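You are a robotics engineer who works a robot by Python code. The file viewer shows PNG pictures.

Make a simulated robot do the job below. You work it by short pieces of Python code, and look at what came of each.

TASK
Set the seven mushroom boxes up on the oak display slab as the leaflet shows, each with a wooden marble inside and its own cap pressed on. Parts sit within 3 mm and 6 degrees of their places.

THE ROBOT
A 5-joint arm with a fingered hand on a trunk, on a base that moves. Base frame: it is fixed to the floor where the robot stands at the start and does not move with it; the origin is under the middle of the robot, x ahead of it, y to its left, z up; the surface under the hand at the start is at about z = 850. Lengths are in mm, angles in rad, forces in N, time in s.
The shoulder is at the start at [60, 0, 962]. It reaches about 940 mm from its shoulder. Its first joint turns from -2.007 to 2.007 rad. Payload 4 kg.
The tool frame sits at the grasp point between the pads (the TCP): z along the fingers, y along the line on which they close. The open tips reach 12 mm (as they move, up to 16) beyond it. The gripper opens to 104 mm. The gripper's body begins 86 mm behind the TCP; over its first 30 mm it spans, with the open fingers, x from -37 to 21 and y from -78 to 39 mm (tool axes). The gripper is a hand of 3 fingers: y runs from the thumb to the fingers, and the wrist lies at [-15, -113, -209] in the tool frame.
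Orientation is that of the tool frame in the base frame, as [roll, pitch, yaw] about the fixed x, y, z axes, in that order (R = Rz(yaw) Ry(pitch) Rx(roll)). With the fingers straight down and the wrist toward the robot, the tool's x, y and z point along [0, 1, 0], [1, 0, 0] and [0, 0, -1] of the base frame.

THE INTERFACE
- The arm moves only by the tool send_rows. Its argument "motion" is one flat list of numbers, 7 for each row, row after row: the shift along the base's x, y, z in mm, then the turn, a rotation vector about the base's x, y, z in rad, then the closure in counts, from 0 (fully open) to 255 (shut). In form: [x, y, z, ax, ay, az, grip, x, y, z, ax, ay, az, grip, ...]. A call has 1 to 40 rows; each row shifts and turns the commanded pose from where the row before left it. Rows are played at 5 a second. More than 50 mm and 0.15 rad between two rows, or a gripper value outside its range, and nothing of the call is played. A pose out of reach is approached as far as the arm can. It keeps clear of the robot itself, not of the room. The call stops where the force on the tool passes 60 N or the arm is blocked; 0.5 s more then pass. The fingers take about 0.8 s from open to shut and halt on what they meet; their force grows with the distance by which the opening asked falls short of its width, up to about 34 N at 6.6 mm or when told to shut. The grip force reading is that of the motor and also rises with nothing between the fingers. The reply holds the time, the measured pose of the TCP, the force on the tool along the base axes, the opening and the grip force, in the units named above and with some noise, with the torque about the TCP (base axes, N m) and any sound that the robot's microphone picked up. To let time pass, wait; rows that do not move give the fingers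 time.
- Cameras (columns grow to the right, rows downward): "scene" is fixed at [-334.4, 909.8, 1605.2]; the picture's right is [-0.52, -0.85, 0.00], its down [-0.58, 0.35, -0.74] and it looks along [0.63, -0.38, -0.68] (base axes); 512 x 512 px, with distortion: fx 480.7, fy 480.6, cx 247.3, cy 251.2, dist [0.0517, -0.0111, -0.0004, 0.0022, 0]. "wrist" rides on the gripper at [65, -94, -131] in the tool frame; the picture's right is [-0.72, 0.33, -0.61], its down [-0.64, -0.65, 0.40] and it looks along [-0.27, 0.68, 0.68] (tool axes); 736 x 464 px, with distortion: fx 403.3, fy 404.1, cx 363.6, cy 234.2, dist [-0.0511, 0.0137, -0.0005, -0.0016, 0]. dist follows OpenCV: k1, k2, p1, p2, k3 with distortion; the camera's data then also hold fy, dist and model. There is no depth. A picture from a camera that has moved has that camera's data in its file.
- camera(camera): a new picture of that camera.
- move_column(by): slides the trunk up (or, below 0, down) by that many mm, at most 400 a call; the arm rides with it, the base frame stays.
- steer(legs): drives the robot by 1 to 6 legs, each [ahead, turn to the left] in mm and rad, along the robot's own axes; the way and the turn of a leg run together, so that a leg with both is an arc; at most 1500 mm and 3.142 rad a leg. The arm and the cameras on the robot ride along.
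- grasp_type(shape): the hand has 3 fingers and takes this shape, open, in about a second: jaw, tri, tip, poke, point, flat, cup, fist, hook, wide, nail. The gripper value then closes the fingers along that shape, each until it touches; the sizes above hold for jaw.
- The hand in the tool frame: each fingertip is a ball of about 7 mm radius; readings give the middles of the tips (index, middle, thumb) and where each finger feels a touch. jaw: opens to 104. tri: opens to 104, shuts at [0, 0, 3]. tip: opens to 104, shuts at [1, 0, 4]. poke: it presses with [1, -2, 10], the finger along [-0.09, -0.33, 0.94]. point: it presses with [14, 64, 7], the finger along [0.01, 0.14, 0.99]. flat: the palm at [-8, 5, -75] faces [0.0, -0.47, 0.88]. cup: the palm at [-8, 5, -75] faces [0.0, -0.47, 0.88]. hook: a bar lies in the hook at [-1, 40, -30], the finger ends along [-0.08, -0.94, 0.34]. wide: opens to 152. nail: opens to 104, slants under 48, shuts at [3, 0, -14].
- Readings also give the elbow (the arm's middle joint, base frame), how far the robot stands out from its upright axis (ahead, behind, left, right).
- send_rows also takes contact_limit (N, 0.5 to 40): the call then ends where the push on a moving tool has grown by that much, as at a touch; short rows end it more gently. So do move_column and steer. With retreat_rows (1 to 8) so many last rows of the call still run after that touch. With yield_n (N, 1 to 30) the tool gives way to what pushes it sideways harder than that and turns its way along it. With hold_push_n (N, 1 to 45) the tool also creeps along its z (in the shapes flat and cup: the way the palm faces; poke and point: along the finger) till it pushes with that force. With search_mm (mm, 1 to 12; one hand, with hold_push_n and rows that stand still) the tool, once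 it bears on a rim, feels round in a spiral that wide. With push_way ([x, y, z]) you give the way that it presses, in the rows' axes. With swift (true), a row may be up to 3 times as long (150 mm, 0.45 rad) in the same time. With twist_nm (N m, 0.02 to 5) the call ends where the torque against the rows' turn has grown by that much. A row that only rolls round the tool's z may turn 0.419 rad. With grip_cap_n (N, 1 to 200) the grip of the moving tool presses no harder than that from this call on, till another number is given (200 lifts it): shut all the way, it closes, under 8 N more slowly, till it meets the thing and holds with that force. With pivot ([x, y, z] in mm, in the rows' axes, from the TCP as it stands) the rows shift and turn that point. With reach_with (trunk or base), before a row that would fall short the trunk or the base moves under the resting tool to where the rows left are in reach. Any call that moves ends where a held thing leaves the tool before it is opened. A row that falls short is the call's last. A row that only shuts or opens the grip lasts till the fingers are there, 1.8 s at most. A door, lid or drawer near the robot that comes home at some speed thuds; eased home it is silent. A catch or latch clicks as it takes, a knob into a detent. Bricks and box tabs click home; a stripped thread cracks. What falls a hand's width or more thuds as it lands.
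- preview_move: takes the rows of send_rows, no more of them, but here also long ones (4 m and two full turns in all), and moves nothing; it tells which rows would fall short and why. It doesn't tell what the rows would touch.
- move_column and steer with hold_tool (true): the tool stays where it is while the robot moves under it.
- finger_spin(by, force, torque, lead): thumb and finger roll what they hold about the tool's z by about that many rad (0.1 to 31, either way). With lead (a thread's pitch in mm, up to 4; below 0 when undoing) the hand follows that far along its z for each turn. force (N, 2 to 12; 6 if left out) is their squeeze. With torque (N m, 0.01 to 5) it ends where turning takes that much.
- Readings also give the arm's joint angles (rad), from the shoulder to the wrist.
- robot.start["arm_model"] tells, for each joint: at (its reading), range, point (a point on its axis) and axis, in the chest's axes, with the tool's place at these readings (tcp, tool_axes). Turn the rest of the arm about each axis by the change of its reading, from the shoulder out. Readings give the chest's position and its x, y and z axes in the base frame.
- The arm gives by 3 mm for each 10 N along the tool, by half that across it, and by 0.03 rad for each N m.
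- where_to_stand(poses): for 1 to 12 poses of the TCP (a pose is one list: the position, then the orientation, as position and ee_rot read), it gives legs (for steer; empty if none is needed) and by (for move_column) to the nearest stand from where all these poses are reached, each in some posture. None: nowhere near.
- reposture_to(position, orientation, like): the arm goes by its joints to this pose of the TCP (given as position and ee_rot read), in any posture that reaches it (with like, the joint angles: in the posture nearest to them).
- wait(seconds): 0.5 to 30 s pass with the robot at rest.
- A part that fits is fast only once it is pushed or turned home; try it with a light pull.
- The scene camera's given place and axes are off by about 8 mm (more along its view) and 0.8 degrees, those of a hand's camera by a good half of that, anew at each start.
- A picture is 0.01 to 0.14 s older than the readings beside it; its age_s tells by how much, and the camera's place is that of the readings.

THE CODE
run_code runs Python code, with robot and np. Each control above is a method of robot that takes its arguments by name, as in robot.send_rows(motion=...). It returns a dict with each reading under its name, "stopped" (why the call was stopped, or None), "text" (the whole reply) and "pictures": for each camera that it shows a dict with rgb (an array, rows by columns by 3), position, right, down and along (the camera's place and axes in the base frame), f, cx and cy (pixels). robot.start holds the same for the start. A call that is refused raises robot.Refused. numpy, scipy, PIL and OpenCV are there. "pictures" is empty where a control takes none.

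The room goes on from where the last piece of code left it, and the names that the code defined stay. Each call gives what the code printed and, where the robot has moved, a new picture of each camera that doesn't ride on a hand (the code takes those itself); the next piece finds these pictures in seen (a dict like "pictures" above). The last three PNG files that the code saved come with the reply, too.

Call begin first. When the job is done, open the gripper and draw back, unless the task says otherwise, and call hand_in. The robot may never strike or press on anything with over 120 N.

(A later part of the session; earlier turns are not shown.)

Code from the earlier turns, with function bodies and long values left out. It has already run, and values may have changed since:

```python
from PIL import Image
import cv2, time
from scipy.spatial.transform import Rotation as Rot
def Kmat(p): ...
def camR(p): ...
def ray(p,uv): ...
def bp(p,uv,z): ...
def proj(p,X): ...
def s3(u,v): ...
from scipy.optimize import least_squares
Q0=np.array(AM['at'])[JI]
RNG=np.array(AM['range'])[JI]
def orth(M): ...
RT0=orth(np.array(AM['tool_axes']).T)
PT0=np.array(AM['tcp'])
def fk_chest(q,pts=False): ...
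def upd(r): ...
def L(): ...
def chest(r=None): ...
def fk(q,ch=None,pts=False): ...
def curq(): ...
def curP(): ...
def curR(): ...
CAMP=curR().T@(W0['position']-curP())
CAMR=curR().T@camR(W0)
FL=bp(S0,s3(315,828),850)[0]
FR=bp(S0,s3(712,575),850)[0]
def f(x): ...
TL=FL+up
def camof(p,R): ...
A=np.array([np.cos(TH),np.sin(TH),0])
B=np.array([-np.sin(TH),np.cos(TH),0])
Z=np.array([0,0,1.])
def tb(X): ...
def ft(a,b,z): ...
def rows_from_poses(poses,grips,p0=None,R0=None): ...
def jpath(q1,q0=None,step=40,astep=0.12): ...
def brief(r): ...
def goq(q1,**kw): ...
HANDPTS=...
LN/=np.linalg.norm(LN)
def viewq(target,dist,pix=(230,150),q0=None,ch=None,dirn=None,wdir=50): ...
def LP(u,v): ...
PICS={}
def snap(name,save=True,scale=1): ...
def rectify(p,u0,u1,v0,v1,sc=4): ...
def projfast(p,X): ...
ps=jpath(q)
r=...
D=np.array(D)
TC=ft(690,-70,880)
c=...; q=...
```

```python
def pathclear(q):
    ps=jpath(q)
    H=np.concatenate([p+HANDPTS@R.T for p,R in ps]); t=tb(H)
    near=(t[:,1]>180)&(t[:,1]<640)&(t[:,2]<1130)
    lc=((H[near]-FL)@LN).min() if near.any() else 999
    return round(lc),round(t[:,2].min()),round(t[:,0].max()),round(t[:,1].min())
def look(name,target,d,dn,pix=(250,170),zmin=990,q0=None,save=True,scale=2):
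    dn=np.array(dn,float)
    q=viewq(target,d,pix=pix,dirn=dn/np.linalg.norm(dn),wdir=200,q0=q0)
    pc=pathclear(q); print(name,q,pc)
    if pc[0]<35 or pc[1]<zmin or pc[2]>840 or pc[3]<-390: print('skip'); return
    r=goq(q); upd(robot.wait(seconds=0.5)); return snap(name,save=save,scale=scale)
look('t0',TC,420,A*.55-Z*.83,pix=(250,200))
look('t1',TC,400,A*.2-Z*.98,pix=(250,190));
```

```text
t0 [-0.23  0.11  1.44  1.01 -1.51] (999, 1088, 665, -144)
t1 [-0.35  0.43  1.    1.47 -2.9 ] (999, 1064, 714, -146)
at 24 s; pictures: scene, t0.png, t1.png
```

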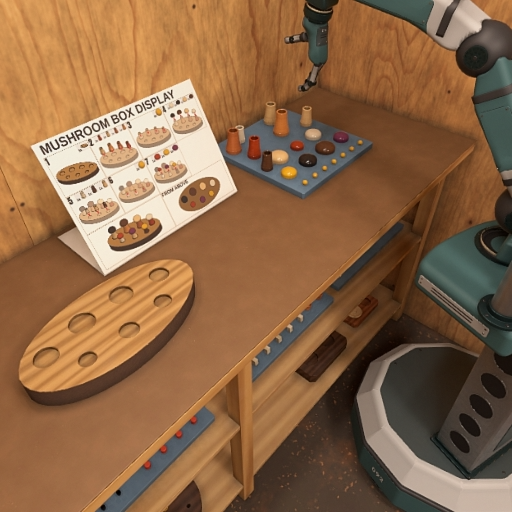

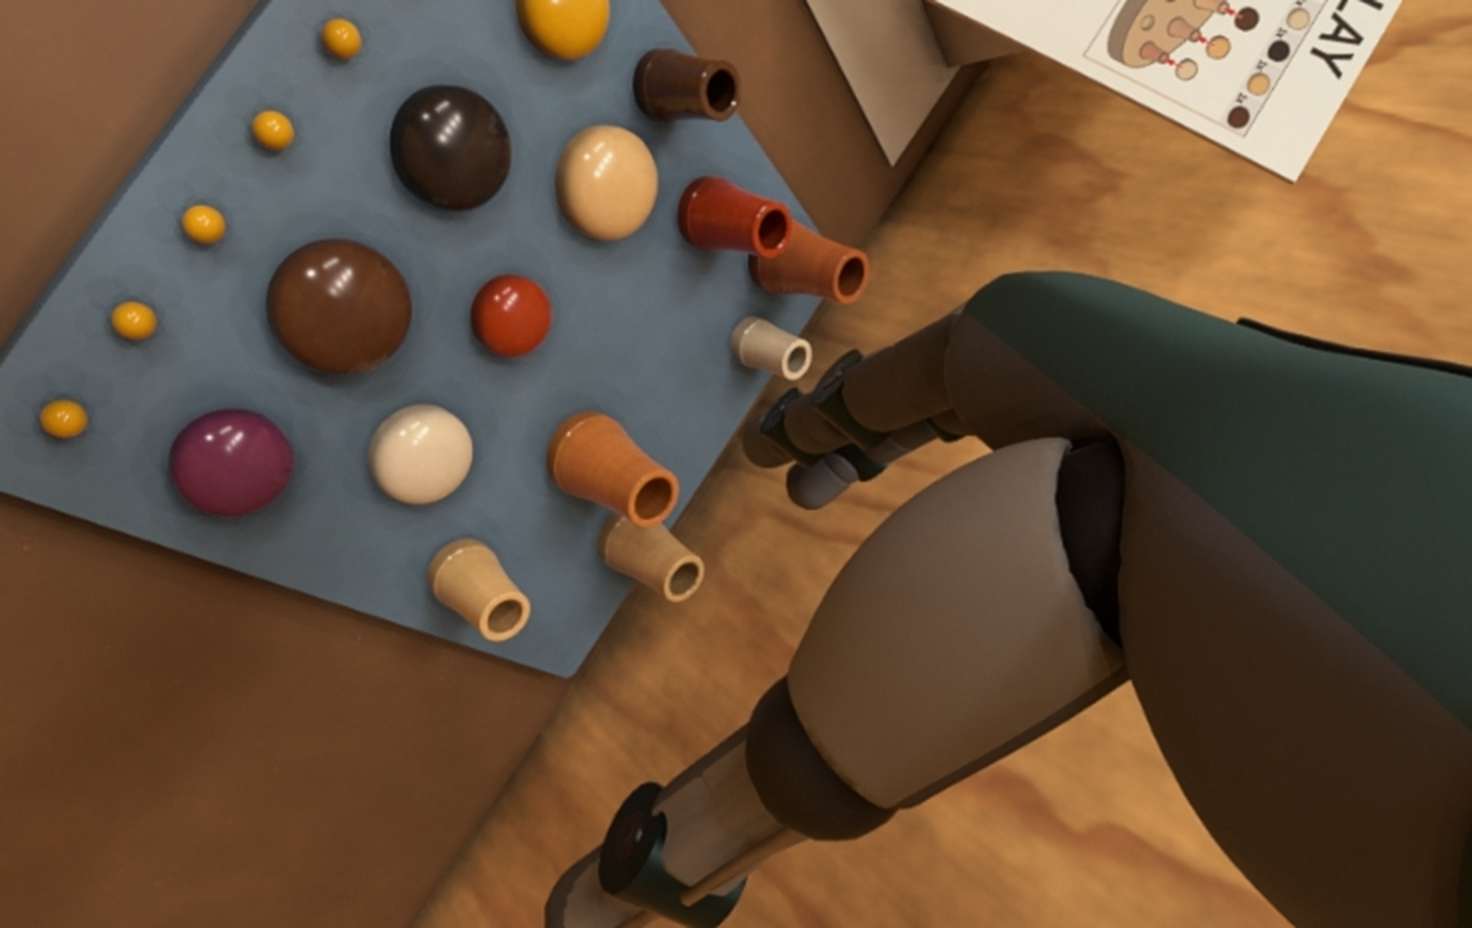

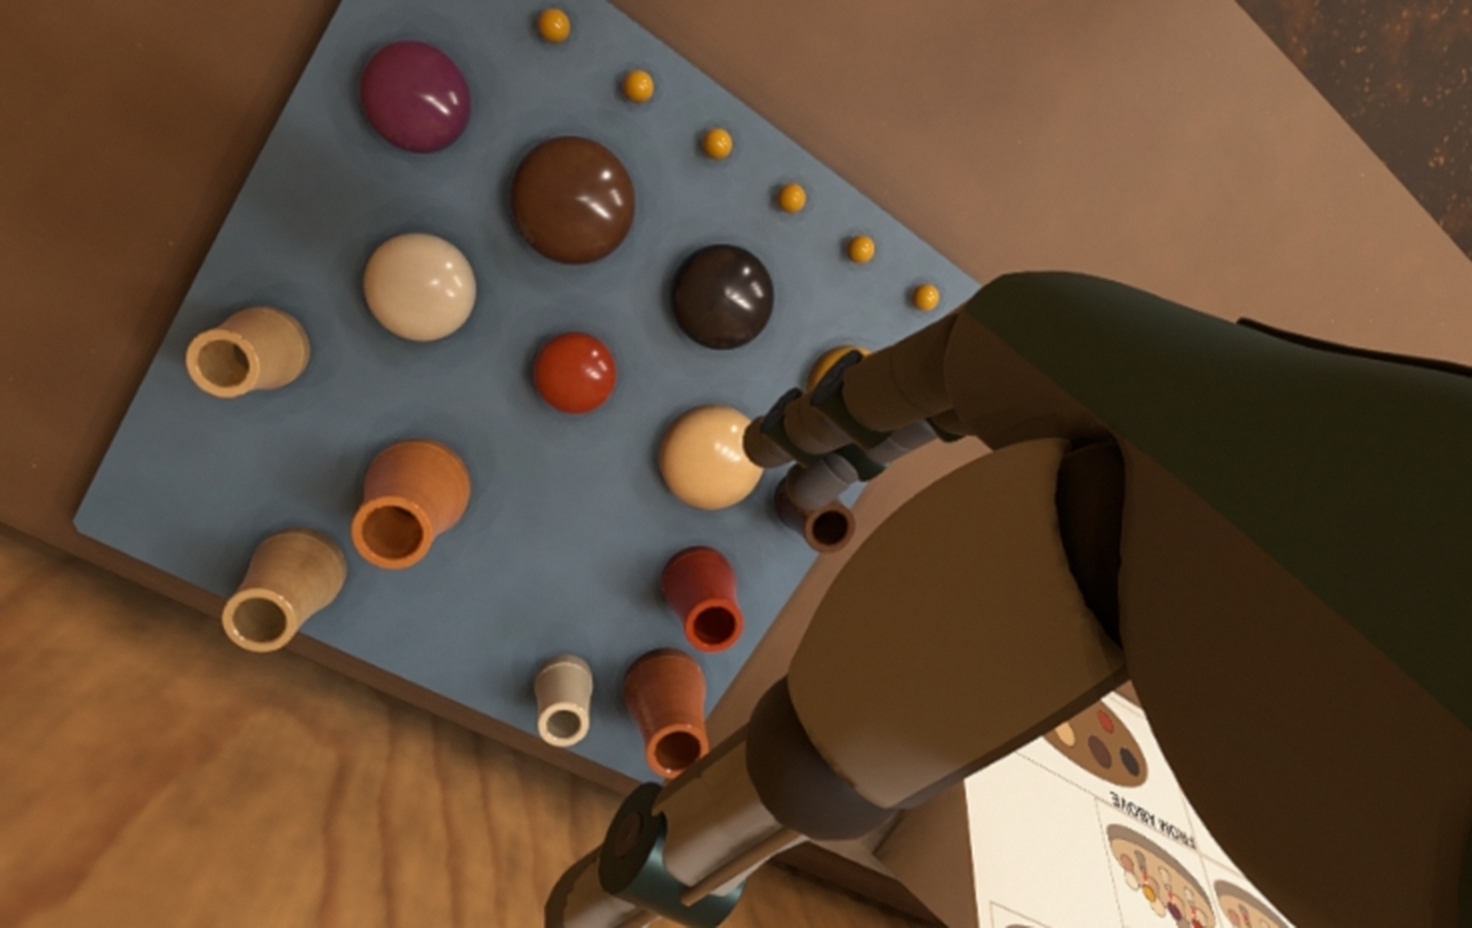

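```python
def qfor(target,d,roll,pitchdown,pix=(250,200),q0=None):
    # roll given, roll-axis pitch given softly
    def f(x):
        q=np.r_[x,roll]; p,R=fk(q); c=camof(p,R); dd=target-c['position']
        ax=R@np.array([0,.6,.8])
        return list((proj(c,target)[0]-pix)*0.5)+[np.linalg.norm(dd)-d,(np.arcsin(-ax[2])-pitchdown)*200]
    o=least_squares(f,(np.array([-0.2,.2,1.4,1.0]) if q0 is None else q0),bounds=(RNG[:4,0]+.05,RNG[:4,1]-.05))
    return np.r_[o.x,roll]
def lookq(name,q,zmin=990,save=False,scale=2,amax=840):
    pc=pathclear(q); print(name,q,pc)
    if pc[0]<35 or pc[1]<zmin or pc[2]>amax or pc[3]<-390: print('skip'); return
    r=goq(q); upd(robot.wait(seconds=0.7)); return snap(name,save=save,scale=scale)
MC=ft(590,-70,875)
k=2
for roll,pd,d,pix in [(-2.6,1.4,330,(230,180)),(-2.0,1.2,330,(230,200)),(-1.2,1.1,340,(220,200)),(-0.5,1.3,330,(200,200)),(0,0.93,380,(200,220)),(0.6,1.2,340,(220,180)),(1.2,1.0,380,(260,150)),(2.0,1.3,340,(220,200)),(2.7,1.2,360,(220,200))]:
    lookq('t%d'%k,qfor(MC,d,roll,pd,pix),zmin=985); k+=1
def sheet(names,fn,cols=3,sc=0.75):
    ims=[cv2.resize(PICS[n]['rgb'],None,fx=sc,fy=sc,interpolation=cv2.INTER_AREA) for n in names if n in PICS]
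    while len(ims)%cols: ims.append(ims[0]*0)
    Image.fromarray(np.vstack([np.hstack(ims[i:i+cols]) for i in range(0,len(ims),cols)])).save(fn)
sheet(['t%d'%i for i in range(2,11)],'sheet.png')
```

```text
t2 [-0.37  0.3   1.37  1.31 -2.6 ] (999, 997, 715, -94)
t3 [-0.32  0.16  1.56  1.06 -2.  ] (999, 999, 659, -96)
t4 [-0.2   0.12  1.56  0.98 -1.2 ] (999, 1004, 634, -147)
t5 [-0.07  0.35  1.26  1.25 -0.5 ] (999, 1016, 666, -156)
t6 [-0.02 -0.26  2.01  0.76  0.  ] (999, 1015, 666, -166)
t7 [-0.01 -0.15  1.98  0.94  0.6 ] (999, 988, 541, -183)
t8 [-0.17 -0.26  2.06  0.92  1.2 ] (999, 988, 526, -183)
t9 [-0.21 -0.18  2.01  1.04  2.  ] (999, 975, 505, -117)
skip
t10 [-0.33 -0.25  2.06  0.97  2.7 ] (999, 987, 520, -117)
at 44 s; pictures: scene, sheet.png
```

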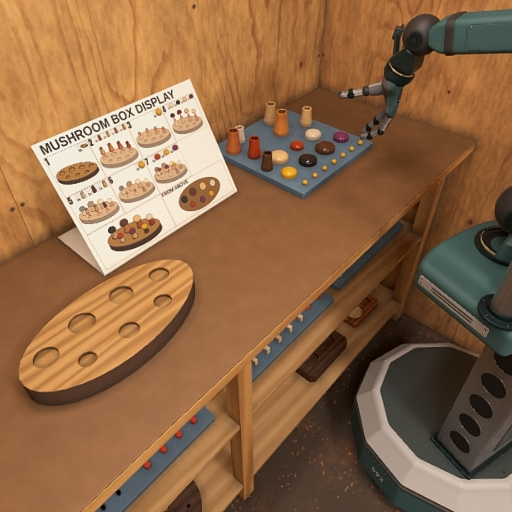

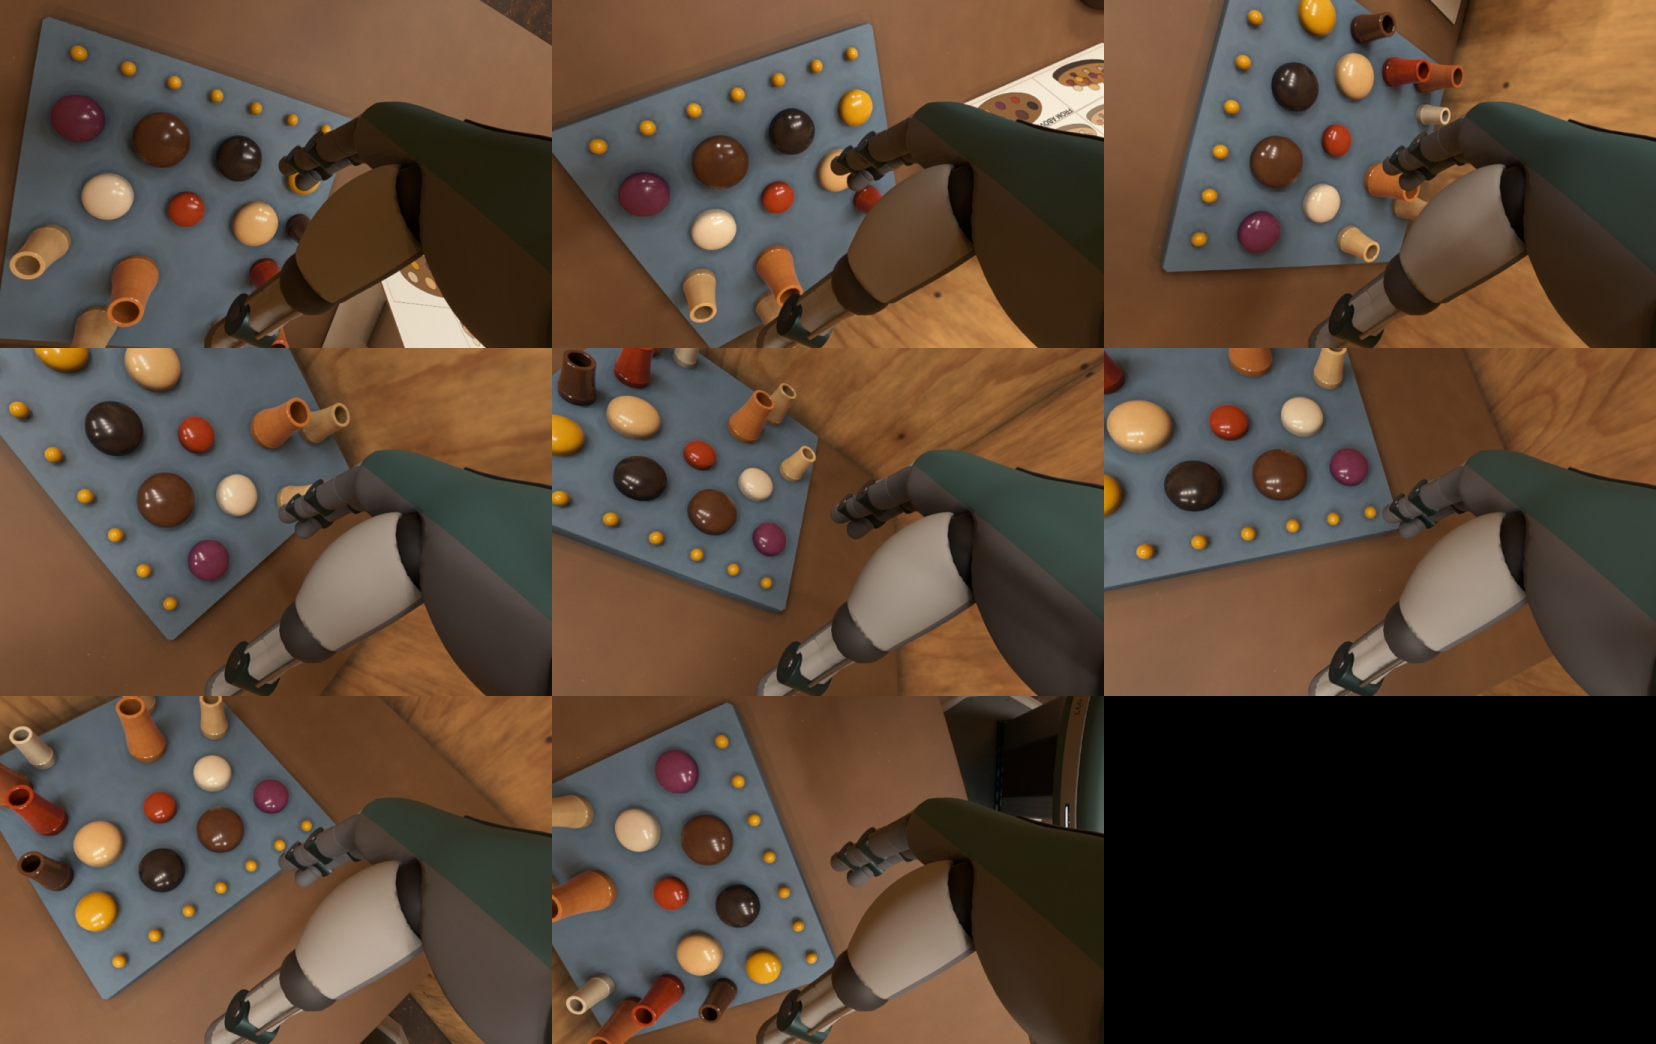

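```python
from scipy import ndimage as ndi
HM=np.zeros((464,736),np.uint8)
cv2.fillPoly(HM,[np.array([(736,180),(615,155),(580,143),(520,130),(490,135),(470,152),(420,170),(385,192),(366,215),(370,236),(392,248),(400,258),(430,258),(398,320),(370,355),(296,400),(268,450),(268,464),(736,464)])],1)
def marble_dir(p,uv0,rpx):
    img=p['rgb'].astype(float)
    ch=(img[...,0]-img[...,2])/(img.sum(2)+30)
    c=np.array(uv0,float)
    for it in range(3):
        pts=[]
        for a in np.linspace(0,2*np.pi,48,endpoint=False):
            rr=np.linspace(rpx*.4,rpx*1.8,60)
            xs=c[0]+rr*np.cos(a); ys=c[1]+rr*np.sin(a)
            if xs.min()<0 or ys.min()<0 or xs.max()>735 or ys.max()>463: return None
            if HM[ys.astype(int),xs.astype(int)].any(): return None
            v=ndi.map_coordinates(ch,[ys,xs],order=1)
            hi=np.percentile(v[:30],80); lo=v[-10:].mean()
            if hi-lo<.15: continue
            th=(hi+lo)/2; idx=np.where(v>th)[0]
            if len(idx)==0 or idx[-1]>=59: continue
            i=idx[-1]; r=rr[i]+(v[i]-th)/(v[i]-v[i+1])*(rr[1]-rr[0])
            pts.append([c[0]+r*np.cos(a),c[1]+r*np.sin(a)])
        if len(pts)<30: return None
        pts=np.array(pts); c=pts.mean(0)
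    d=ray(p,pts); n=np.linalg.lstsq(d,np.ones(len(d)),rcond=None)[0]
    ang=np.arccos(1/np.linalg.norm(n)); n/=np.linalg.norm(n)
    return projfast(p,(p['position']+300*n)[None])[0],ang
def blobs(p):
    img=p['rgb'].astype(float); hsv=cv2.cvtColor(p['rgb'],cv2.COLOR_RGB2HSV)
    m=((hsv[...,0]>=14)&(hsv[...,0]<=26)&(hsv[...,1]>170)&(hsv[...,2]>70)&(HM==0)).astype(np.uint8)
    n,lab,st,cen=cv2.connectedComponentsWithStats(m)
    return [(cen[i],np.sqrt(st[i,4]/np.pi)) for i in range(1,n) if 80<st[i,4]<700]
M0=np.array([[501.9,222.5,872],[584.1,-40.1,872]]); MAR=M0[0]+(M0[1]-M0[0])*np.linspace(0,1,7)[:,None]
OBS=[]
for k in ['t%d'%i for i in range(11)]:
    if k not in PICS: continue
    p=PICS[k]
    for c,r in blobs(p):
        X=bp(p,c,872)[0]; d=np.linalg.norm(MAR-X,axis=1); j=d.argmin()
        if d[j]<22:
            o=marble_dir(p,c,r+.5)
            if o: OBS.append((k,j,o[0],o[1]))
print(len(OBS))
def corr(p,x,dp=None):
    C=camR(p); pos=p['position']+C@x[:3]; C2=C@Rot.from_rotvec(x[3:6]/1000).as_matrix()
    if dp is not None: pos=pos+dp[:3]; C2=Rot.from_rotvec(dp[3:]/1000).as_matrix()@C2
    q=dict(p); q.update(position=pos,right=C2[:,0],down=C2[:,1],along=C2[:,2]); return q
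def res(x):
    X=x[6:].reshape(7,3); cs={k:corr(PICS[k],x) for k in set(o[0] for o in OBS)}
    return np.concatenate([projfast(cs[k],X[j][None])[0]-uv for k,j,uv,a in OBS])
o=least_squares(res,np.r_[np.zeros(6),MAR.ravel()])
print(o.x[:6],np.sqrt((o.fun**2).mean())); X=o.x[6:].reshape(7,3); print(X,tb(X))
cov=np.linalg.inv(o.jac.T@o.jac)*(o.fun**2).mean(); print(np.sqrt(np.diag(cov))[:9])
rr=o.fun.reshape(-1,2)
for k in sorted(set(o_[0] for o_ in OBS)):
    ii=[i for i,o_ in enumerate(OBS) if o_[0]==k]; print(k,len(ii),rr[ii].mean(0),rr[ii].std(0), np.mean([2*np.sin(OBS[i][3])*np.linalg.norm(X[OBS[i][1]]-PICS[k]['position']) for i in ii]))
HE=o.x[:6].copy(); MAR=X
```

```text
53
[-0.97 -1.6  -1.62  0.22  2.51 -7.22] 0.6309942295759098
[[   501.6     205.7     872.15]
 [   514.8     163.37    872.64]
 [   528.03    121.26    872.51]
 [   541.33     79.1     872.3 ]
 [   554.53     36.84    872.16]
 [   568.04     -5.66    871.27]
 [ 14883.94 -11023.72   7284.81]] [[   539.74     50.98    872.15]
 [   540.06      6.64    872.64]
 [   540.47    -37.49    872.51]
 [   540.94    -81.7     872.3 ]
 [   541.29   -125.97    872.16]
 [   541.86   -170.57    871.27]
 [ 11035.95 -14874.87   7284.81]]
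Traceback (most recent call last):
  File "code13", line 53, in <module>
    cov=np.linalg.inv(o.jac.T@o.jac)*(o.fun**2).mean(); print(np.sqrt(np.diag(cov))[:9])
        ~~~~~~~~~~~~~^^^^^^^^^^^^^^^
numpy.linalg.LinAlgError: Singular matrix
at 44 s; pictures: none, as the robot has not moved
```

```python
for c,r in blobs(PICS['t3']): print(tb(bp(corr(PICS['t3'],np.array([-0.97,-1.6,-1.62,0.22,2.51,-7.22])),c,872)[0]),r)
```

```text
[539.25  94.39 872.  ] 7.506054213402069
[539.69  50.52 872.  ] 7.898654169668588
[540.07   6.38 872.  ] 8.406235467365967
[707.83 547.21 872.  ] 5.262410103554244
[540.52 -37.91 872.  ] 8.83096382707056
[541.04 -82.07 872.  ] 9.338999347593866
[ 541.32 -126.39  872.  ] 9.933582672781009
[ 541.77 -170.83  872.  ] 10.674967880691588
[ 782.81 -176.03  872.  ] 5.140011726956917
at 44 s; pictures: none, as the robot has not moved
```

```python
MAR=np.array([ft(539.3+i*.42,95-44.3*i,872) for i in range(7)])
OBS=[]
TN=[k for k in ['t%d'%i for i in range(11)] if k in PICS]
for k in TN:
    p=PICS[k]
    for c,r in blobs(p):
        X=bp(p,c,872)[0]; d=np.linalg.norm(MAR-X,axis=1); j=d.argmin()
        if d[j]<15:
            o=marble_dir(p,c,r+.5)
            if o: OBS.append((k,j,o[0],o[1]))
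print(len(OBS))
def basecam(k,mode):
    p=PICS[k]
    if mode=='cam': return p
    if mode=='read': return {**p,**camof(p['P'],p['R'])}
    if mode=='fk': return {**p,**camof(*fk(p['q']))}
for mode in ['fk','read','cam']:
    BC={k:basecam(k,mode) for k in TN}
    def res(x):
        X=x[6:].reshape(7,3); cs={k:corr(BC[k],x) for k in TN}
        return np.concatenate([projfast(cs[k],X[j][None])[0]-uv for k,j,uv,a in OBS])
    o=least_squares(res,np.r_[np.zeros(6),MAR.ravel()])
    print(mode,o.x[:6],np.sqrt((o.fun**2).mean())); X=o.x[6:].reshape(7,3); print(tb(X)[[0,3,6]])
    cov=np.linalg.inv(o.jac.T@o.jac)*(o.fun**2).mean(); print(np.sqrt(np.diag(cov))[:9])
    rr=o.fun.reshape(-1,2)
    for k in TN:
        ii=[i for i,o_ in enumerate(OBS) if o_[0]==k]; print(' ',k,len(ii),rr[ii].mean(0),rr[ii].std(0), np.mean([2*np.sin(OBS[i][3])*np.linalg.norm(X[OBS[i][1]]-PICS[k]['position']) for i in ii]).round(2))
HE=o.x[:6].copy(); MAR=X
```

```text
56
fk [-2.19 -2.1  -2.2  -7.59  1.22 -1.09] 0.3993004537783718
[[ 542.2    96.66  867.54]
 [ 540.76  -38.05  872.94]
 [ 540.44 -170.13  873.52]]
[0.54 0.59 0.67 1.73 1.69 1.36 0.46 1.03 2.13]
  t0 5 [0.48 0.57] [0.07 0.14] 13.55
  t1 4 [-0.03 -0.19] [0.07 0.35] 13.35
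  t2 6 [0.26 0.07] [0.07 0.19] 13.42
  t3 7 [ 0.06 -0.62] [0.03 0.14] 13.46
  t4 6 [0.19 0.01] [0.08 0.21] 13.5
  t5 6 [0.08 0.47] [0.13 0.12] 13.39
  t6 5 [-1.01  0.15] [0.06 0.11] 13.58
  t7 5 [ 0.11 -0.2 ] [0.16 0.06] 13.47
  t8 5 [ 0.28 -0.05] [0.21 0.13] 13.57
  t10 7 [-0.5 -0.1] [0.06 0.25] 13.49
read [-1.83  2.85 -5.42  5.96  3.62  4.38] 0.7160199638648086
[[ 537.68   93.96  881.03]
 [ 538.75  -36.8   876.94]
 [ 538.8  -168.75  877.04]]
[0.97 1.07 1.21 3.17 3.   2.43 0.77 1.65 3.43]
  t0 5 [-1.04  0.3 ] [0.22 0.17] 13.4
  t1 4 [0.52 0.09] [0.07 0.21] 13.23
  t2 6 [ 1.07 -0.41] [0.25 0.26] 13.26
  t3 7 [-1.2   0.56] [0.18 0.18] 13.24
  t4 6 [-0.01 -0.84] [0.2  0.11] 13.32
  t5 6 [1.18 0.1 ] [0.19 0.35] 13.22
  t6 5 [-0.25 -1.21] [0.09 0.18] 13.42
  t7 5 [-0.    0.67] [0.37 0.13] 13.28
  t8 5 [-0.03 -0.14] [0.06 0.13] 13.31
  t10 7 [-0.03  0.6 ] [0.27 0.25] 13.27
cam [-0.8  -1.66 -1.68 -0.12  2.07 -6.95] 0.6160961180429947
[[ 539.88   96.12  869.79]
 [ 540.48  -37.45  872.46]
 [ 541.8  -170.59  871.23]]
[0.83 0.91 1.04 2.66 2.59 2.08 0.69 1.54 3.2 ]
  t0 5 [0.13 0.65] [0.16 0.14] 13.59
  t1 4 [ 0.36 -0.38] [0.05 0.08] 13.37
  t2 6 [-1.13 -1.26] [0.41 0.25] 13.45
  t3 7 [ 0.28 -0.03] [0.09 0.17] 13.48
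  t4 6 [ 0.35 -0.08] [0.06 0.24] 13.53
  t5 6 [ 0.92 -0.26] [0.08 0.1 ] 13.42
  t6 5 [-1.08 -0.22] [0.18 0.12] 13.61
  t7 5 [-0.09  0.63] [0.1  0.08] 13.48
  t8 5 [0.01 0.53] [0.18 0.18] 13.55
  t10 7 [0.03 0.53] [0.25 0.22] 13.5
at 44 s; pictures: none, as the robot has not moved
```

```python
def d6(p1,R1,p2,R2): return np.r_[R2.T@(p1-p2),Rot.from_matrix(R2.T@R1).as_rotvec()*1000]
rows=[]
for k,p in PICS.items():
    pf,Rf=fk(p['q']); Rc=camR(p)@CAMR.T; pc=p['position']-Rc@CAMP
    rows.append([d6(p['P'],p['R'],pf,Rf),d6(pc,Rc,pf,Rf),d6(pc,Rc,p['P'],p['R'])])
rows=np.array(rows)
print('mean\n',rows.mean(0)); print('std\n',rows.std(0,ddof=1))
v=rows.var(0,ddof=1)
print('fk',np.sqrt(abs(v[0]+v[1]-v[2])/2),'\nread',np.sqrt(abs(v[0]+v[2]-v[1])/2),'\ncam',np.sqrt(abs(v[1]+v[2]-v[0])/2))
for (k,p),r in zip(PICS.items(),rows): 
    pf,Rf=fk(p['q']); print(k,p['q'],p['P']-pf, r[0][3:])
```

```text
mean
 [[ 0.32 -0.18 -0.32  0.07 -0.42 -0.2 ]
 [ 0.71 -2.   -0.04  0.85 -2.12 -0.69]
 [ 0.39 -1.81  0.28  0.77 -1.7  -0.49]]
std
 [[0.87 1.12 0.63 1.24 1.26 1.17]
 [1.07 0.66 0.76 1.08 1.   1.1 ]
 [0.66 0.79 0.73 0.82 1.41 0.89]]
fk [0.86 0.73 0.47 1.01 0.55 0.94] 
read [0.16 0.85 0.42 0.72 1.14 0.69] 
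cam [0.64 0.32 0.6  0.38 0.84 0.55]
l0 [-0.85  0.14  1.74  0.34  0.65] [0.92 0.49 0.37] [-0.01 -1.59  0.85]
l1 [-0.91  0.53  1.28  0.48  1.35] [-0.14  1.32  1.35] [ 0.7  -0.62 -0.37]
l2 [-1.    0.55  1.49  0.29  1.35] [-0.69  1.45  1.25] [ 1.09 -0.62  1.28]
l3 [-0.69  0.19  1.86  0.18  1.23] [-0.44  0.31  1.47] [-0.82 -0.73 -1.38]
x [-0.62  0.1   1.45  0.86  0.  ] [1.19 1.26 0.39] [-2.67 -0.12  0.63]
t0 [-0.23  0.12  1.44  1.02 -1.51] [0.07 1.17 0.23] [-0.17 -3.19  1.7 ]
t1 [-0.35  0.44  0.98  1.49 -2.9 ] [-0.06  0.27  0.82] [ 0.79 -0.36  0.46]
t2 [-0.38  0.3   1.36  1.31 -2.6 ] [-0.54  0.88 -0.1 ] [-1.19  0.93 -2.01]
t3 [-0.32  0.15  1.57  1.05 -2.  ] [-1.65  1.89 -0.01] [-1.02 -0.29 -0.64]
t4 [-0.2   0.12  1.56  0.98 -1.2 ] [-0.48  0.13  0.53] [-0.93 -0.84  0.99]
t5 [-0.07  0.35  1.26  1.25 -0.5 ] [-1.77  0.33  1.17] [ 1.62  2.17 -1.68]
t6 [-0.01 -0.26  2.01  0.75 -0.  ] [-1.14  0.25 -0.38] [ 1.28  0.15 -0.55]
t7 [-0.01 -0.15  1.98  0.93  0.6 ] [-0.06  1.23 -0.45] [-0.32 -0.35  0.14]
t8 [-0.17 -0.26  2.06  0.92  1.2 ] [-1.06  0.72  0.59] [ 1.02 -1.83 -1.6 ]
t10 [-0.33 -0.26  2.07  0.96  2.7 ] [-0.93  1.    1.  ] [ 1.71  0.98 -0.84]
at 44 s; pictures: none, as the robot has not moved
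```

```python
# nominal camera mount relative to read TCP
def refit_nominal():
    global CAMP,CAMR
    CAMP=np.mean([p['R'].T@(p['position']-p['P']) for p in PICS.values()],0)
    CAMR=Rot.from_matrix([p['R'].T@camR(p) for p in PICS.values()]).mean().as_matrix()
refit_nominal(); print(CAMP,CAMR)
for p in PICS.values(): p.setdefault('ch',chest())
Q00=Q0.copy(); PT00=PT0.copy(); RT00=RT0.copy()
def camtcp(p):
    Rc=camR(p)@CAMR.T; return p['position']-Rc@CAMP,Rc
def setmodel(x):
    global Q0,PT0,RT0
    Q0=Q00+x[:5]/1000; PT0=PT00+x[5:8]; RT0=Rot.from_rotvec(x[8:11]/1000).as_matrix()@RT00
def fitmodel():
    def f(x):
        setmodel(x); out=[]
        for p in PICS.values():
            pf,Rf=fk(p['q'],p['ch']); out.append((d6(p['P'],p['R'],pf,Rf)+d6(*camtcp(p),pf,Rf))/2/np.array([.6,.6,.6,.9,.9,.9]))
        return np.r_[np.concatenate(out),x/1.5]
    o=least_squares(f,np.zeros(11),diff_step=None); setmodel(o.x); print('model',o.x,o.fun[:-11].reshape(-1,6).std(0)*np.array([.6,.6,.6,.9,.9,.9]))
fitmodel()
def fused(p):
    L_=[(p['P'],p['R']),camtcp(p),fk(p['q'],p['ch'])]
    return np.mean([a for a,b in L_],0),Rot.from_matrix([b for a,b in L_]).mean().as_matrix()
BC={k:{**PICS[k],**camof(*fused(PICS[k]))} for k in TN}
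SG=np.array([.3,.3,.3,.5,.5,.5])
def res(x):
    X=x[6:27].reshape(7,3); dp=x[27:].reshape(-1,6); cs={k:corr(BC[k],x,dp[i]) for i,k in enumerate(TN)}
    t=tb(X)
    return np.r_[np.concatenate([projfast(cs[k],X[j][None])[0]-uv for k,j,uv,a in OBS])/.15,(dp/SG).ravel(),(X[:,2]-X[:,2].mean())/.05,x[:6]/np.array([3,3,3,6,6,6])]
o=least_squares(res,np.r_[np.zeros(6),MAR.ravel(),np.zeros(6*len(TN))])
print(o.x[:6],np.sqrt((o.fun[:112]**2).mean())*.15); X=o.x[6:27].reshape(7,3); print(tb(X)); print(o.x[27:].reshape(-1,6).std(0))
print(np.sqrt(np.diag(np.linalg.inv(o.jac.T@o.jac)))[:9])
HE=o.x[:6].copy(); MAR=X; DP={k:o.x[27:].reshape(-1,6)[i] for i,k in enumerate(TN)}
def cam(k):
    p=PICS[k]; return corr({**p,**camof(*fused(p))},HE,DP.get(k))
```

```text
[  64.78  -93.62 -130.98] [[-0.72 -0.64 -0.27]
 [ 0.33 -0.65  0.68]
 [-0.61  0.4   0.68]]
model [ 1.    1.08  0.71 -1.37 -0.21  0.13  0.21 -0.29 -0.19 -0.09 -0.41] [0.54 0.7  0.47 1.04 1.   1.  ]
[-0.89 -0.01 -1.82  1.9   1.47  2.26] 0.0345029747453484
[[ 540.01   95.13  873.97]
 [ 540.11   50.98  873.96]
 [ 540.16    6.88  873.96]
 [ 540.19  -37.21  873.97]
 [ 540.25  -81.28  873.97]
 [ 540.29 -125.4   873.97]
 [ 540.38 -169.52  873.97]]
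[0.18 0.2  0.14 0.22 0.17 0.16]
[0.52 0.4  1.12 1.37 1.11 2.35 0.56 0.54 0.83]
at 44 s; pictures: none, as the robot has not moved
```

```python
def s2(u,v): return ((u+.5)/2-.5,(v+.5)/2-.5)
def tri(obs):
    Aa=np.zeros((3,3));b=np.zeros(3)
    for c,uv in obs:
        d=ray(c,uv)[0]; Mx=np.eye(3)-np.outer(d,d); Aa+=Mx; b+=Mx@c['position']
    return np.linalg.solve(Aa,b)
C={k:cam(k) for k in TN}
st0={'dark':((719,90),(829,526)),'red':((772,228),(714,625)),'rust':((850,274),(677,750)),'cream':((797,358),(563,723)),'orange':((652,496),(392,533)),'tanA':((683,577),(259,620)),'tanB':((504,615),(221,362))}
cp0={'yellow':((563,15),(845,385)),'black':((451,147),(723,297)),'tan':((607,183),(712,457)),'brown':((339,306),(573,200)),'red':((511,315),(575,373)),'purple':((231,462),(415,96)),'cream':((421,454),(420,286))}
STEM={k:{'top':tri([(C['t0'],s2(*a)),(C['t1'],s2(*b))])} for k,(a,b) in st0.items()}
CAP={k:{'c':tri([(C['t0'],s2(*a)),(C['t1'],s2(*b))])} for k,(a,b) in cp0.items()}
for k,v in STEM.items(): print(k,v['top'],tb(v['top']))
for k,v in CAP.items(): print(k,v['c'],tb(v['c']))
def circ(c,r,n=72,a0=0,a1=2*np.pi):
    a=np.linspace(a0,a1,n,endpoint=False); return np.array(c)+r*np.c_[np.cos(a),np.sin(a),0*a]
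def edge_search(c,uv,nrm,w,mask=HM,sig=.6,sign=0):
    if 'imf' not in c or c.get('imsig')!=sig:
        c['imf']=ndi.gaussian_filter(c['rgb'].astype(np.float32),(sig,sig,0)); c['imsig']=sig
    s=np.arange(-w-.5,w+.51,.25)
    xs=uv[:,0,None]+nrm[:,0,None]*s; ys=uv[:,1,None]+nrm[:,1,None]*s
    H,W=c['rgb'].shape[:2]
    ok=(xs.min(1)>1)&(ys.min(1)>1)&(xs.max(1)<W-2)&(ys.max(1)<H-2)
    if mask is not None: ok&=~mask[np.clip(ys,0,H-1).astype(int),np.clip(xs,0,W-1).astype(int)].any(1)
    V=np.stack([ndi.map_coordinates(c['imf'][...,i],[ys,xs],order=3,prefilter=False,mode='nearest') for i in range(3)],-1)
    dV=(V[:,4:]-V[:,:-4]); g=np.linalg.norm(dV,axis=2); ss=s[2:-2]
    if sign: g=g*(np.sign(dV.sum(2))==sign)
    i=g.argmax(1); ok&=(i>0)&(i<len(ss)-1); i=np.clip(i,1,len(ss)-2); ar=np.arange(len(i))
    a,b,d=g[ar,i-1],g[ar,i],g[ar,i+1]; off=ss[i]+.25*.5*(a-d)/np.where(abs(a-2*b+d)<1e-9,-1e-9,a-2*b+d)
    return off,b,ok
def normals(uv,closed=True):
    t=np.roll(uv,-1,0)-np.roll(uv,1,0) if closed else np.gradient(uv,axis=0)
    n=np.c_[t[:,1],-t[:,0]]; n/=np.linalg.norm(n,axis=1,keepdims=True)+1e-9
    if ((uv-uv.mean(0))*n).sum()<0: n=-n
    return n
def fitcurves(fun,x0,cams,ws=(3,2,1.5),gmin=6,prior=None,mask=HM,fs=.4,signs=None):
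    # fun(x,cam)-> list of closed pixel curves (or (curve,valid))
    x=np.array(x0,float)
    def unpack(cv): return cv if isinstance(cv,tuple) else (cv,np.ones(len(cv),bool))
    for w in ws:
        T=[]
        for c in cams:
            row=[]
            for j,cv in enumerate(fun(x,c)):
                uv,val=unpack(cv); n=normals(uv); off,g,ok=edge_search(c,uv,n,w,c.get('mask',mask),sign=(signs[j] if signs else 0)); ok&=(g>gmin)&val
                row.append((uv+n*off[:,None],n,ok))
            T.append(row)
        def r(x):
            out=[]
            for c,row in zip(cams,T):
                for cv,(t,n,ok) in zip(fun(x,c),row): out.append((((unpack(cv)[0]-t)*n).sum(1))[ok])
            if prior: out.append(prior(x))
            return np.concatenate(out)
        o=least_squares(r,x,loss='cauchy',f_scale=fs); x=o.x
    return x,np.median(abs(o.fun)),len(o.fun)
for k,v in STEM.items():
    best=None
    for ro in (11,12.5,14,15.5,17):
        f=lambda x,c:[projfast(c,circ(x[:3],x[3])),projfast(c,circ(x[:3],x[4]))]
        cams=[c for c in C.values() if (lambda u:20<u[0]<716 and 20<u[1]<444 and not HM[int(u[1]),int(u[0])])(projfast(c,v['top'][None])[0])]
        x,e,n=fitcurves(f,np.r_[v['top'],ro,ro-3.7],cams,ws=(2,1.5,1.2))
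        if best is None or n/(e+.1)>best[0]: best=(n/(e+.1),x,e,n)
    _,x,e,n=best; v['top']=x[:3]; v['ro']=x[3]; v['ri']=x[4]; print(k,x,round(e,2),n,len(cams))
```

```text
dark [605.56 291.46 916.02] [664.13 102.81 916.02]
red [679.89 288.43 923.15] [734.38  78.3  923.15]
rust [736.84 325.8  929.07] [799.73  97.5  929.07]
cream [772.85 281.71 911.86] [821.37  44.84 911.86]
orange [749.66 150.87 933.28] [761.14 -73.6  933.28]
tanA [822.73 141.59 926.29] [ 828.35 -103.73  926.29]
tanB [750.57  55.12 919.35] [ 734.18 -165.48  919.35]
yellow [551.33 253.95 877.68] [601.35  82.69 877.68]
black [571.21 178.81 871.47] [598.53   5.01 871.47]
tan [628.5  238.49 872.23] [670.69  45.45 872.23]
brown [597.04  97.9  870.6 ] [599.71 -79.91 870.6 ]
red [651.79 159.   871.14] [669.86 -37.37 871.14]
purple [620.63  21.03 871.7 ] [ 599.94 -160.32  871.7 ]
cream [677.52  81.36 872.63] [ 671.9  -119.14  872.63]
dark [605.95 291.81 917.07  13.28   9.07] 0.2 605 5
red [679.61 287.46 925.13  10.25  10.25] 0.16 720 5
rust [734.25 322.27 933.87  11.14  11.14] 0.1 288 2
cream [772.63 281.11 913.39  12.73   8.41] 0.17 581 5
orange [747.85 149.97 937.31  12.09  12.09] 0.16 720 5
tanA [820.88 141.22 929.12  10.82  10.82] 0.15 576 4
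tanB [749.79  55.6  921.25   9.68   9.68] 0.15 864 6
at 44 s; pictures: none, as the robot has not moved
```

```python
def crop(c,X,half=45,sc=5,curves=(),pts=()):
    u=projfast(c,np.array(X,float)[None])[0]
    Mx=np.array([[sc,0,-(u[0]-half)*sc],[0,sc,-(u[1]-half)*sc]],float)
    im=cv2.warpAffine(c['rgb'],Mx,(2*half*sc,2*half*sc),flags=cv2.INTER_CUBIC)
    cols=[(0,255,0),(0,255,255),(255,0,255),(255,255,255),(0,128,255)]
    for j,cv in enumerate(curves):
        if isinstance(cv,tuple): cv=cv[0][cv[1]]
        for q in cv: cv2.circle(im,tuple((Mx@np.r_[q,1]).round().astype(int).tolist()),1,cols[j%5],-1)
    for q in pts: cv2.drawMarker(im,tuple((Mx@np.r_[q,1]).round().astype(int).tolist()),(255,255,255),cv2.MARKER_CROSS,10,1)
    return im
def grid(ims,cols,fn):
    ims=list(ims)
    while len(ims)%cols: ims.append(ims[0]*0)
    Image.fromarray(np.vstack([np.hstack(ims[i:i+cols]) for i in range(0,len(ims),cols)])).save(fn)
def sil(c,ctr,prof,n=96):
    # convex silhouette of a body of revolution; prof list of (r,z)
    P=np.concatenate([circ([ctr[0],ctr[1],z],r,120) for r,z in prof]); uv=projfast(c,P)
    from scipy.spatial import ConvexHull
    h=uv[ConvexHull(uv).vertices]; m=projfast(c,np.array([[ctr[0],ctr[1],np.mean([z for r,z in prof])]]))[0]
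    a=np.linspace(0,2*np.pi,n,endpoint=False); d=np.c_[np.cos(a),np.sin(a)]
    e=np.roll(h,-1,0)-h; nn=np.c_[e[:,1],-e[:,0]]; k=((h-m)*nn).sum(1); den=d@nn.T
    t=np.where(den>1e-9,k/np.maximum(den,1e-9),1e9).min(1)
    return m+d*t[:,None]
def vis(c,X,m=25):
    u=projfast(c,np.array(X,float)[None])[0]
    return m<u[0]<736-m and m<u[1]<464-m and not HM[int(u[1]),int(u[0])]
ims=[]
rb0={'dark':18.5,'red':20.5,'rust':24,'cream':16,'orange':25.5,'tanA':22,'tanB':20}
for k,v in STEM.items():
    ri=v['ri']; cams=[c for c in C.values() if vis(c,v['top'],12)]
    f=lambda x,c:[projfast(c,circ(x[:3],x[3])),sil(c,x[:2],[(x[4],x[2]),(x[5],x[6]+7),(x[5],x[6])])]
    x,e,n=fitcurves(f,np.r_[v['top'],ri,ri+4,rb0[k],867],cams,ws=(3,2,1.5,1.2))
    print(k,x,round(e,2),n); v.update(top=x[:3],ri=x[3],ro=x[4],rb=x[5],zb=x[6])
    for c in cams[:2]: ims.append(crop(c,x[:3]-[0,0,28],half=50,sc=4,curves=f(x,c)))
grid(ims,4,'g.png')
```

```text
dark [605.99 291.77 917.07   9.06  11.02  16.7  868.53] 0.17 797
red [679.69 287.4  925.11  10.25  10.29  19.83 868.86] 0.2 796
rust [734.72 322.73 933.39  11.16  11.26  23.07 869.35] 0.12 289
cream [772.7  281.06 913.34   8.41  12.49  15.16 869.02] 0.24 695
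orange [747.86 149.95 937.45  12.08  16.26  24.39 869.43] 0.21 834
tanA [821.09 141.17 928.89  10.82  12.43  21.53 868.79] 0.18 528
tanB [749.8   55.59 921.32   9.68  13.77  18.03 868.81] 0.22 952
at 44 s; pictures: g.png
```

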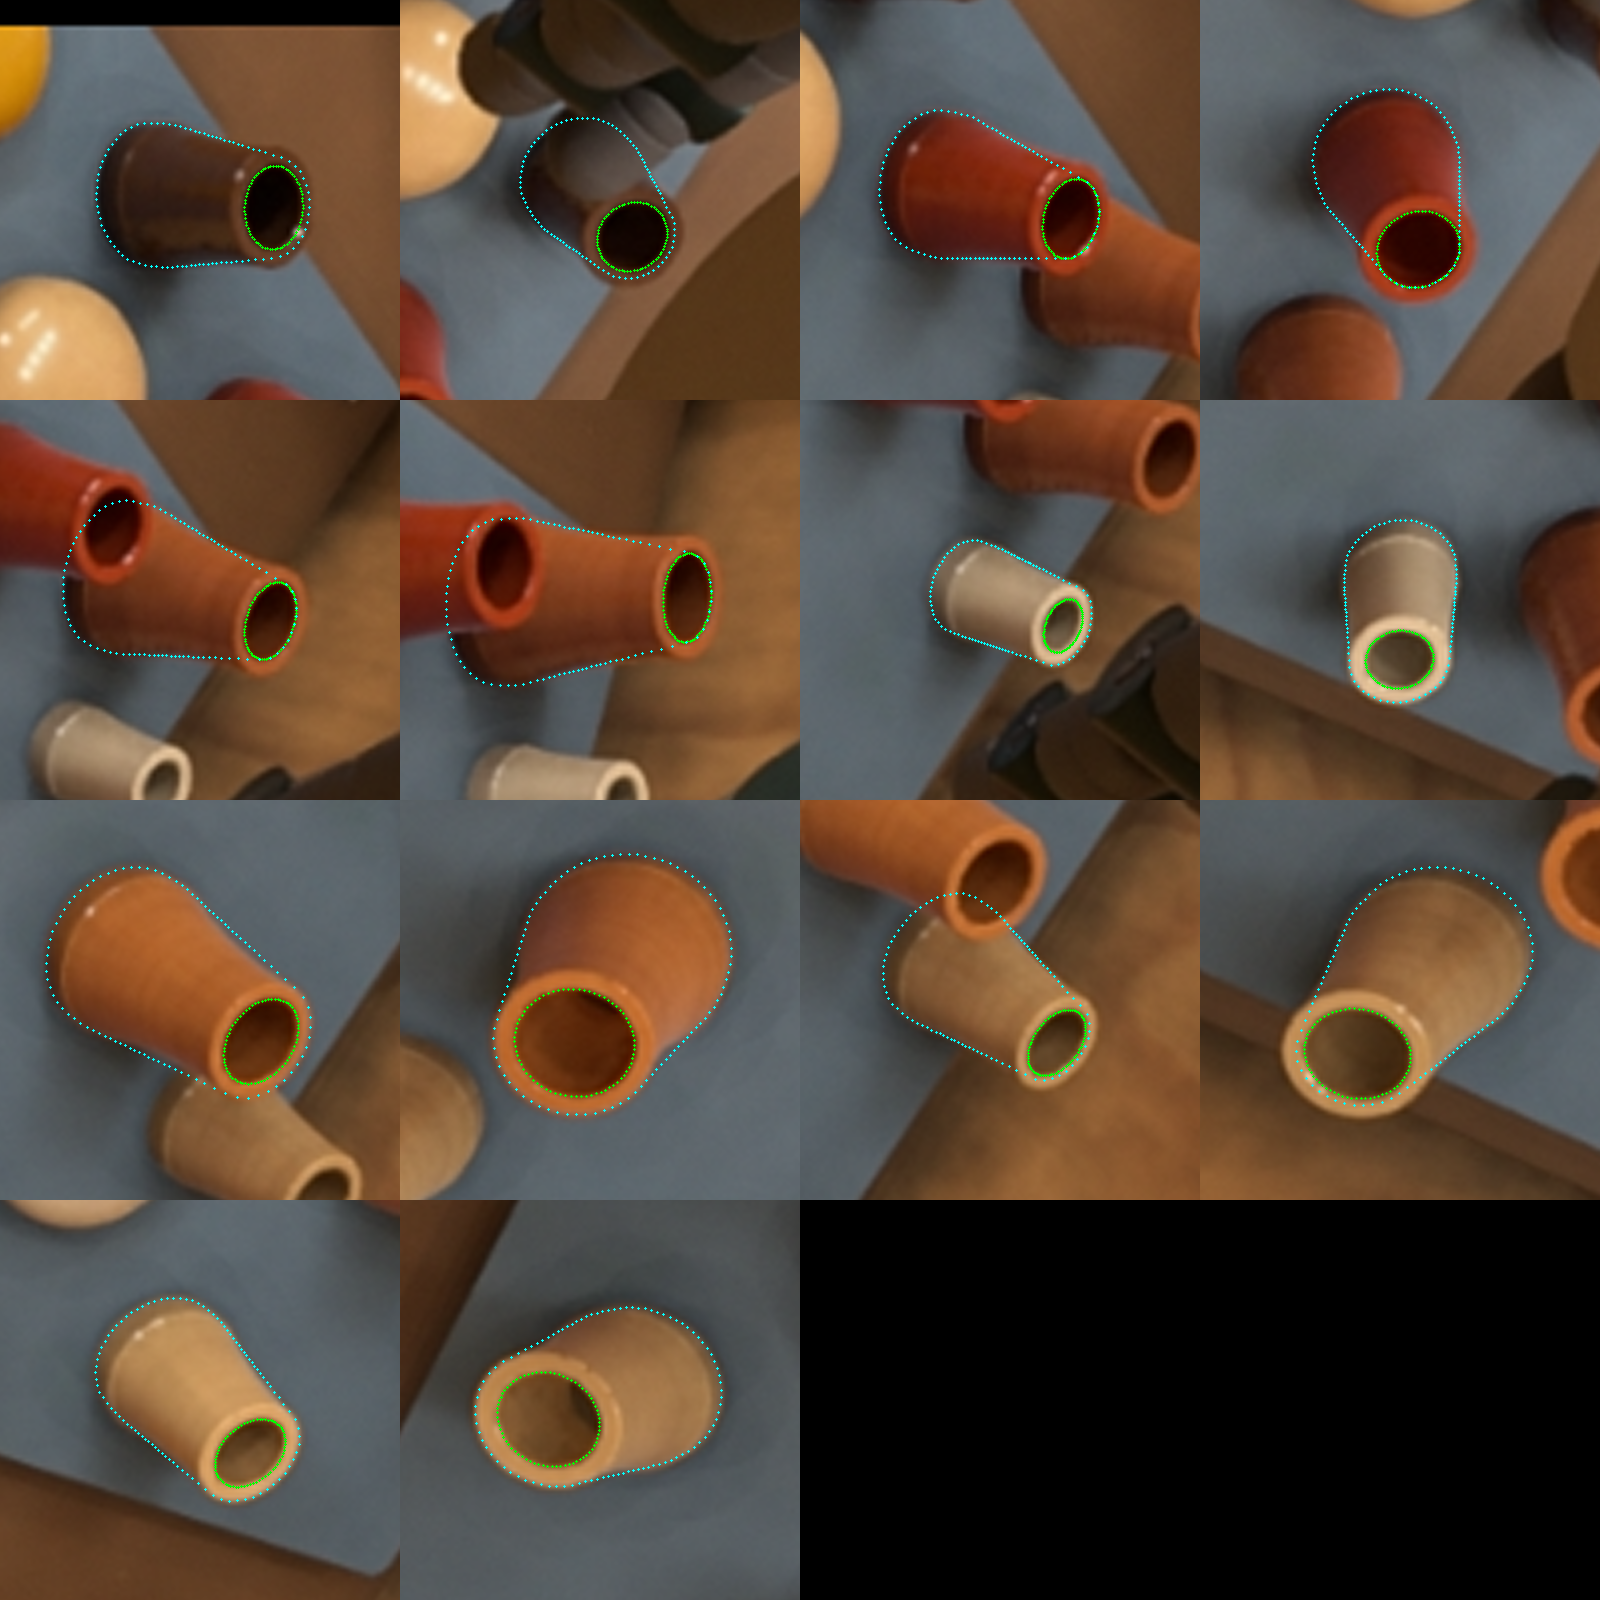

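```python
for k,v in STEM.items(): v['ro']=v['ri']+4.1
def sample(c,X):
    uv=projfast(c,X); ok=(uv[:,0]>2)&(uv[:,0]<733)&(uv[:,1]>2)&(uv[:,1]<461)
    ok[ok]&=HM[uv[ok,1].astype(int),uv[ok,0].astype(int)]==0
    g=c['rgb'].astype(np.float32).mean(2); g=ndi.gaussian_filter(g,1)-ndi.gaussian_filter(g,6)
    return ndi.map_coordinates(g,[uv[:,1],uv[:,0]],order=1),ok
bb,zz=np.meshgrid(np.arange(-400,150,3.),np.arange(950,1150,3.))
for a in range(870,915,5):
    X=a*A+bb.reshape(-1,1)*B+zz.reshape(-1,1)*Z; S={k:sample(C[k],X) for k in ['t0','t3','t4','t5','t6','t1']}
    out=[]
    for k1,k2 in [('t0','t4'),('t0','t6'),('t4','t6'),('t5','t6'),('t1','t6'),('t0','t3')]:
        ok=S[k1][1]&S[k2][1]; out.append(np.corrcoef(S[k1][0][ok],S[k2][0][ok])[0,1] if ok.sum()>200 else np.nan)
    print(a,np.array(out))
print(tb(bp(C['t1'],[s2(0,527),s2(300,642),s2(600,775)],850)))
print('tray corners',tb(bp(C['t1'],[s2(76,520)],869)),tb(bp(C['t0'],[s2(568,678)],869)))
ims=[]
r0={'yellow':22,'black':26,'tan':28,'brown':30,'red':19,'purple':23,'cream':24}
def capprof(r,z0,h): 
    t=np.linspace(0,np.pi/2*.98,10); return [(r*np.cos(a),z0+h*np.sin(a)) for a in t]+[(r*np.cos(a),z0-(z0-869)*np.sin(a)/np.sin(.6)) for a in (0.2,0.4,.6)]
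for k,v in CAP.items():
    cams=[c for c in C.values() if vis(c,v['c'],25)]
    f=lambda x,c:[sil(c,x[:2],capprof(x[2],x[3],x[4]))]
    x,e,n=fitcurves(f,np.r_[v['c'][:2],r0[k],874,14],cams,ws=(6,4,2,1.5,1.2))
    print(k,x,round(e,2),n,len(cams)); v.update(c=np.r_[x[:2],869],r=x[2],z0=x[3],h=x[4])
    cams.sort(key=lambda c:-(v['c']-c['position'])[2]/np.linalg.norm(v['c']-c['position']))
    for c in (cams[0],cams[-1]): ims.append(crop(c,v['c']+[0,0,6],half=50,sc=4,curves=f(x,c)))
grid(ims,4,'g.png')
```

```text
870 [ nan 0.58  nan 0.71 0.1   nan]
875 [ nan 0.59  nan 0.76 0.24  nan]
880 [ nan 0.6   nan 0.8  0.47  nan]
885 [ nan 0.59  nan 0.81 0.75  nan]
890 [ nan 0.58  nan 0.81 0.95  nan]
895 [ nan 0.55  nan 0.81 0.84  nan]
900 [ nan  nan  nan 0.8  0.58  nan]
905 [ nan  nan  nan 0.75 0.42  nan]
910 [ nan  nan  nan 0.73 0.38  nan]
[[ 887.2  -237.84  850.  ]
 [ 877.23  -86.95  850.  ]
 [ 878.42  102.67  850.  ]]
tray corners [[ 855.21 -203.23  869.  ]] [[ 856.48 -204.32  869.  ]]
yellow [549.19 256.64  21.8  872.54  21.65] 0.26 257 3
black [572.09 178.5   26.4  869.53  25.42] 0.2 930 10
tan [628.31 238.24  26.37 879.7    3.98] 0.25 671 8
brown [597.8   98.23  29.21 869.32  29.17] 0.23 923 10
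red [652.17 158.81  20.41 868.72  21.17] 0.23 919 10
purple [621.07  21.56  23.46 869.67  23.43] 0.2 955 10
cream [678.1   81.74  23.85 877.38   8.98] 0.2 827 10
at 44 s; pictures: g.png
```

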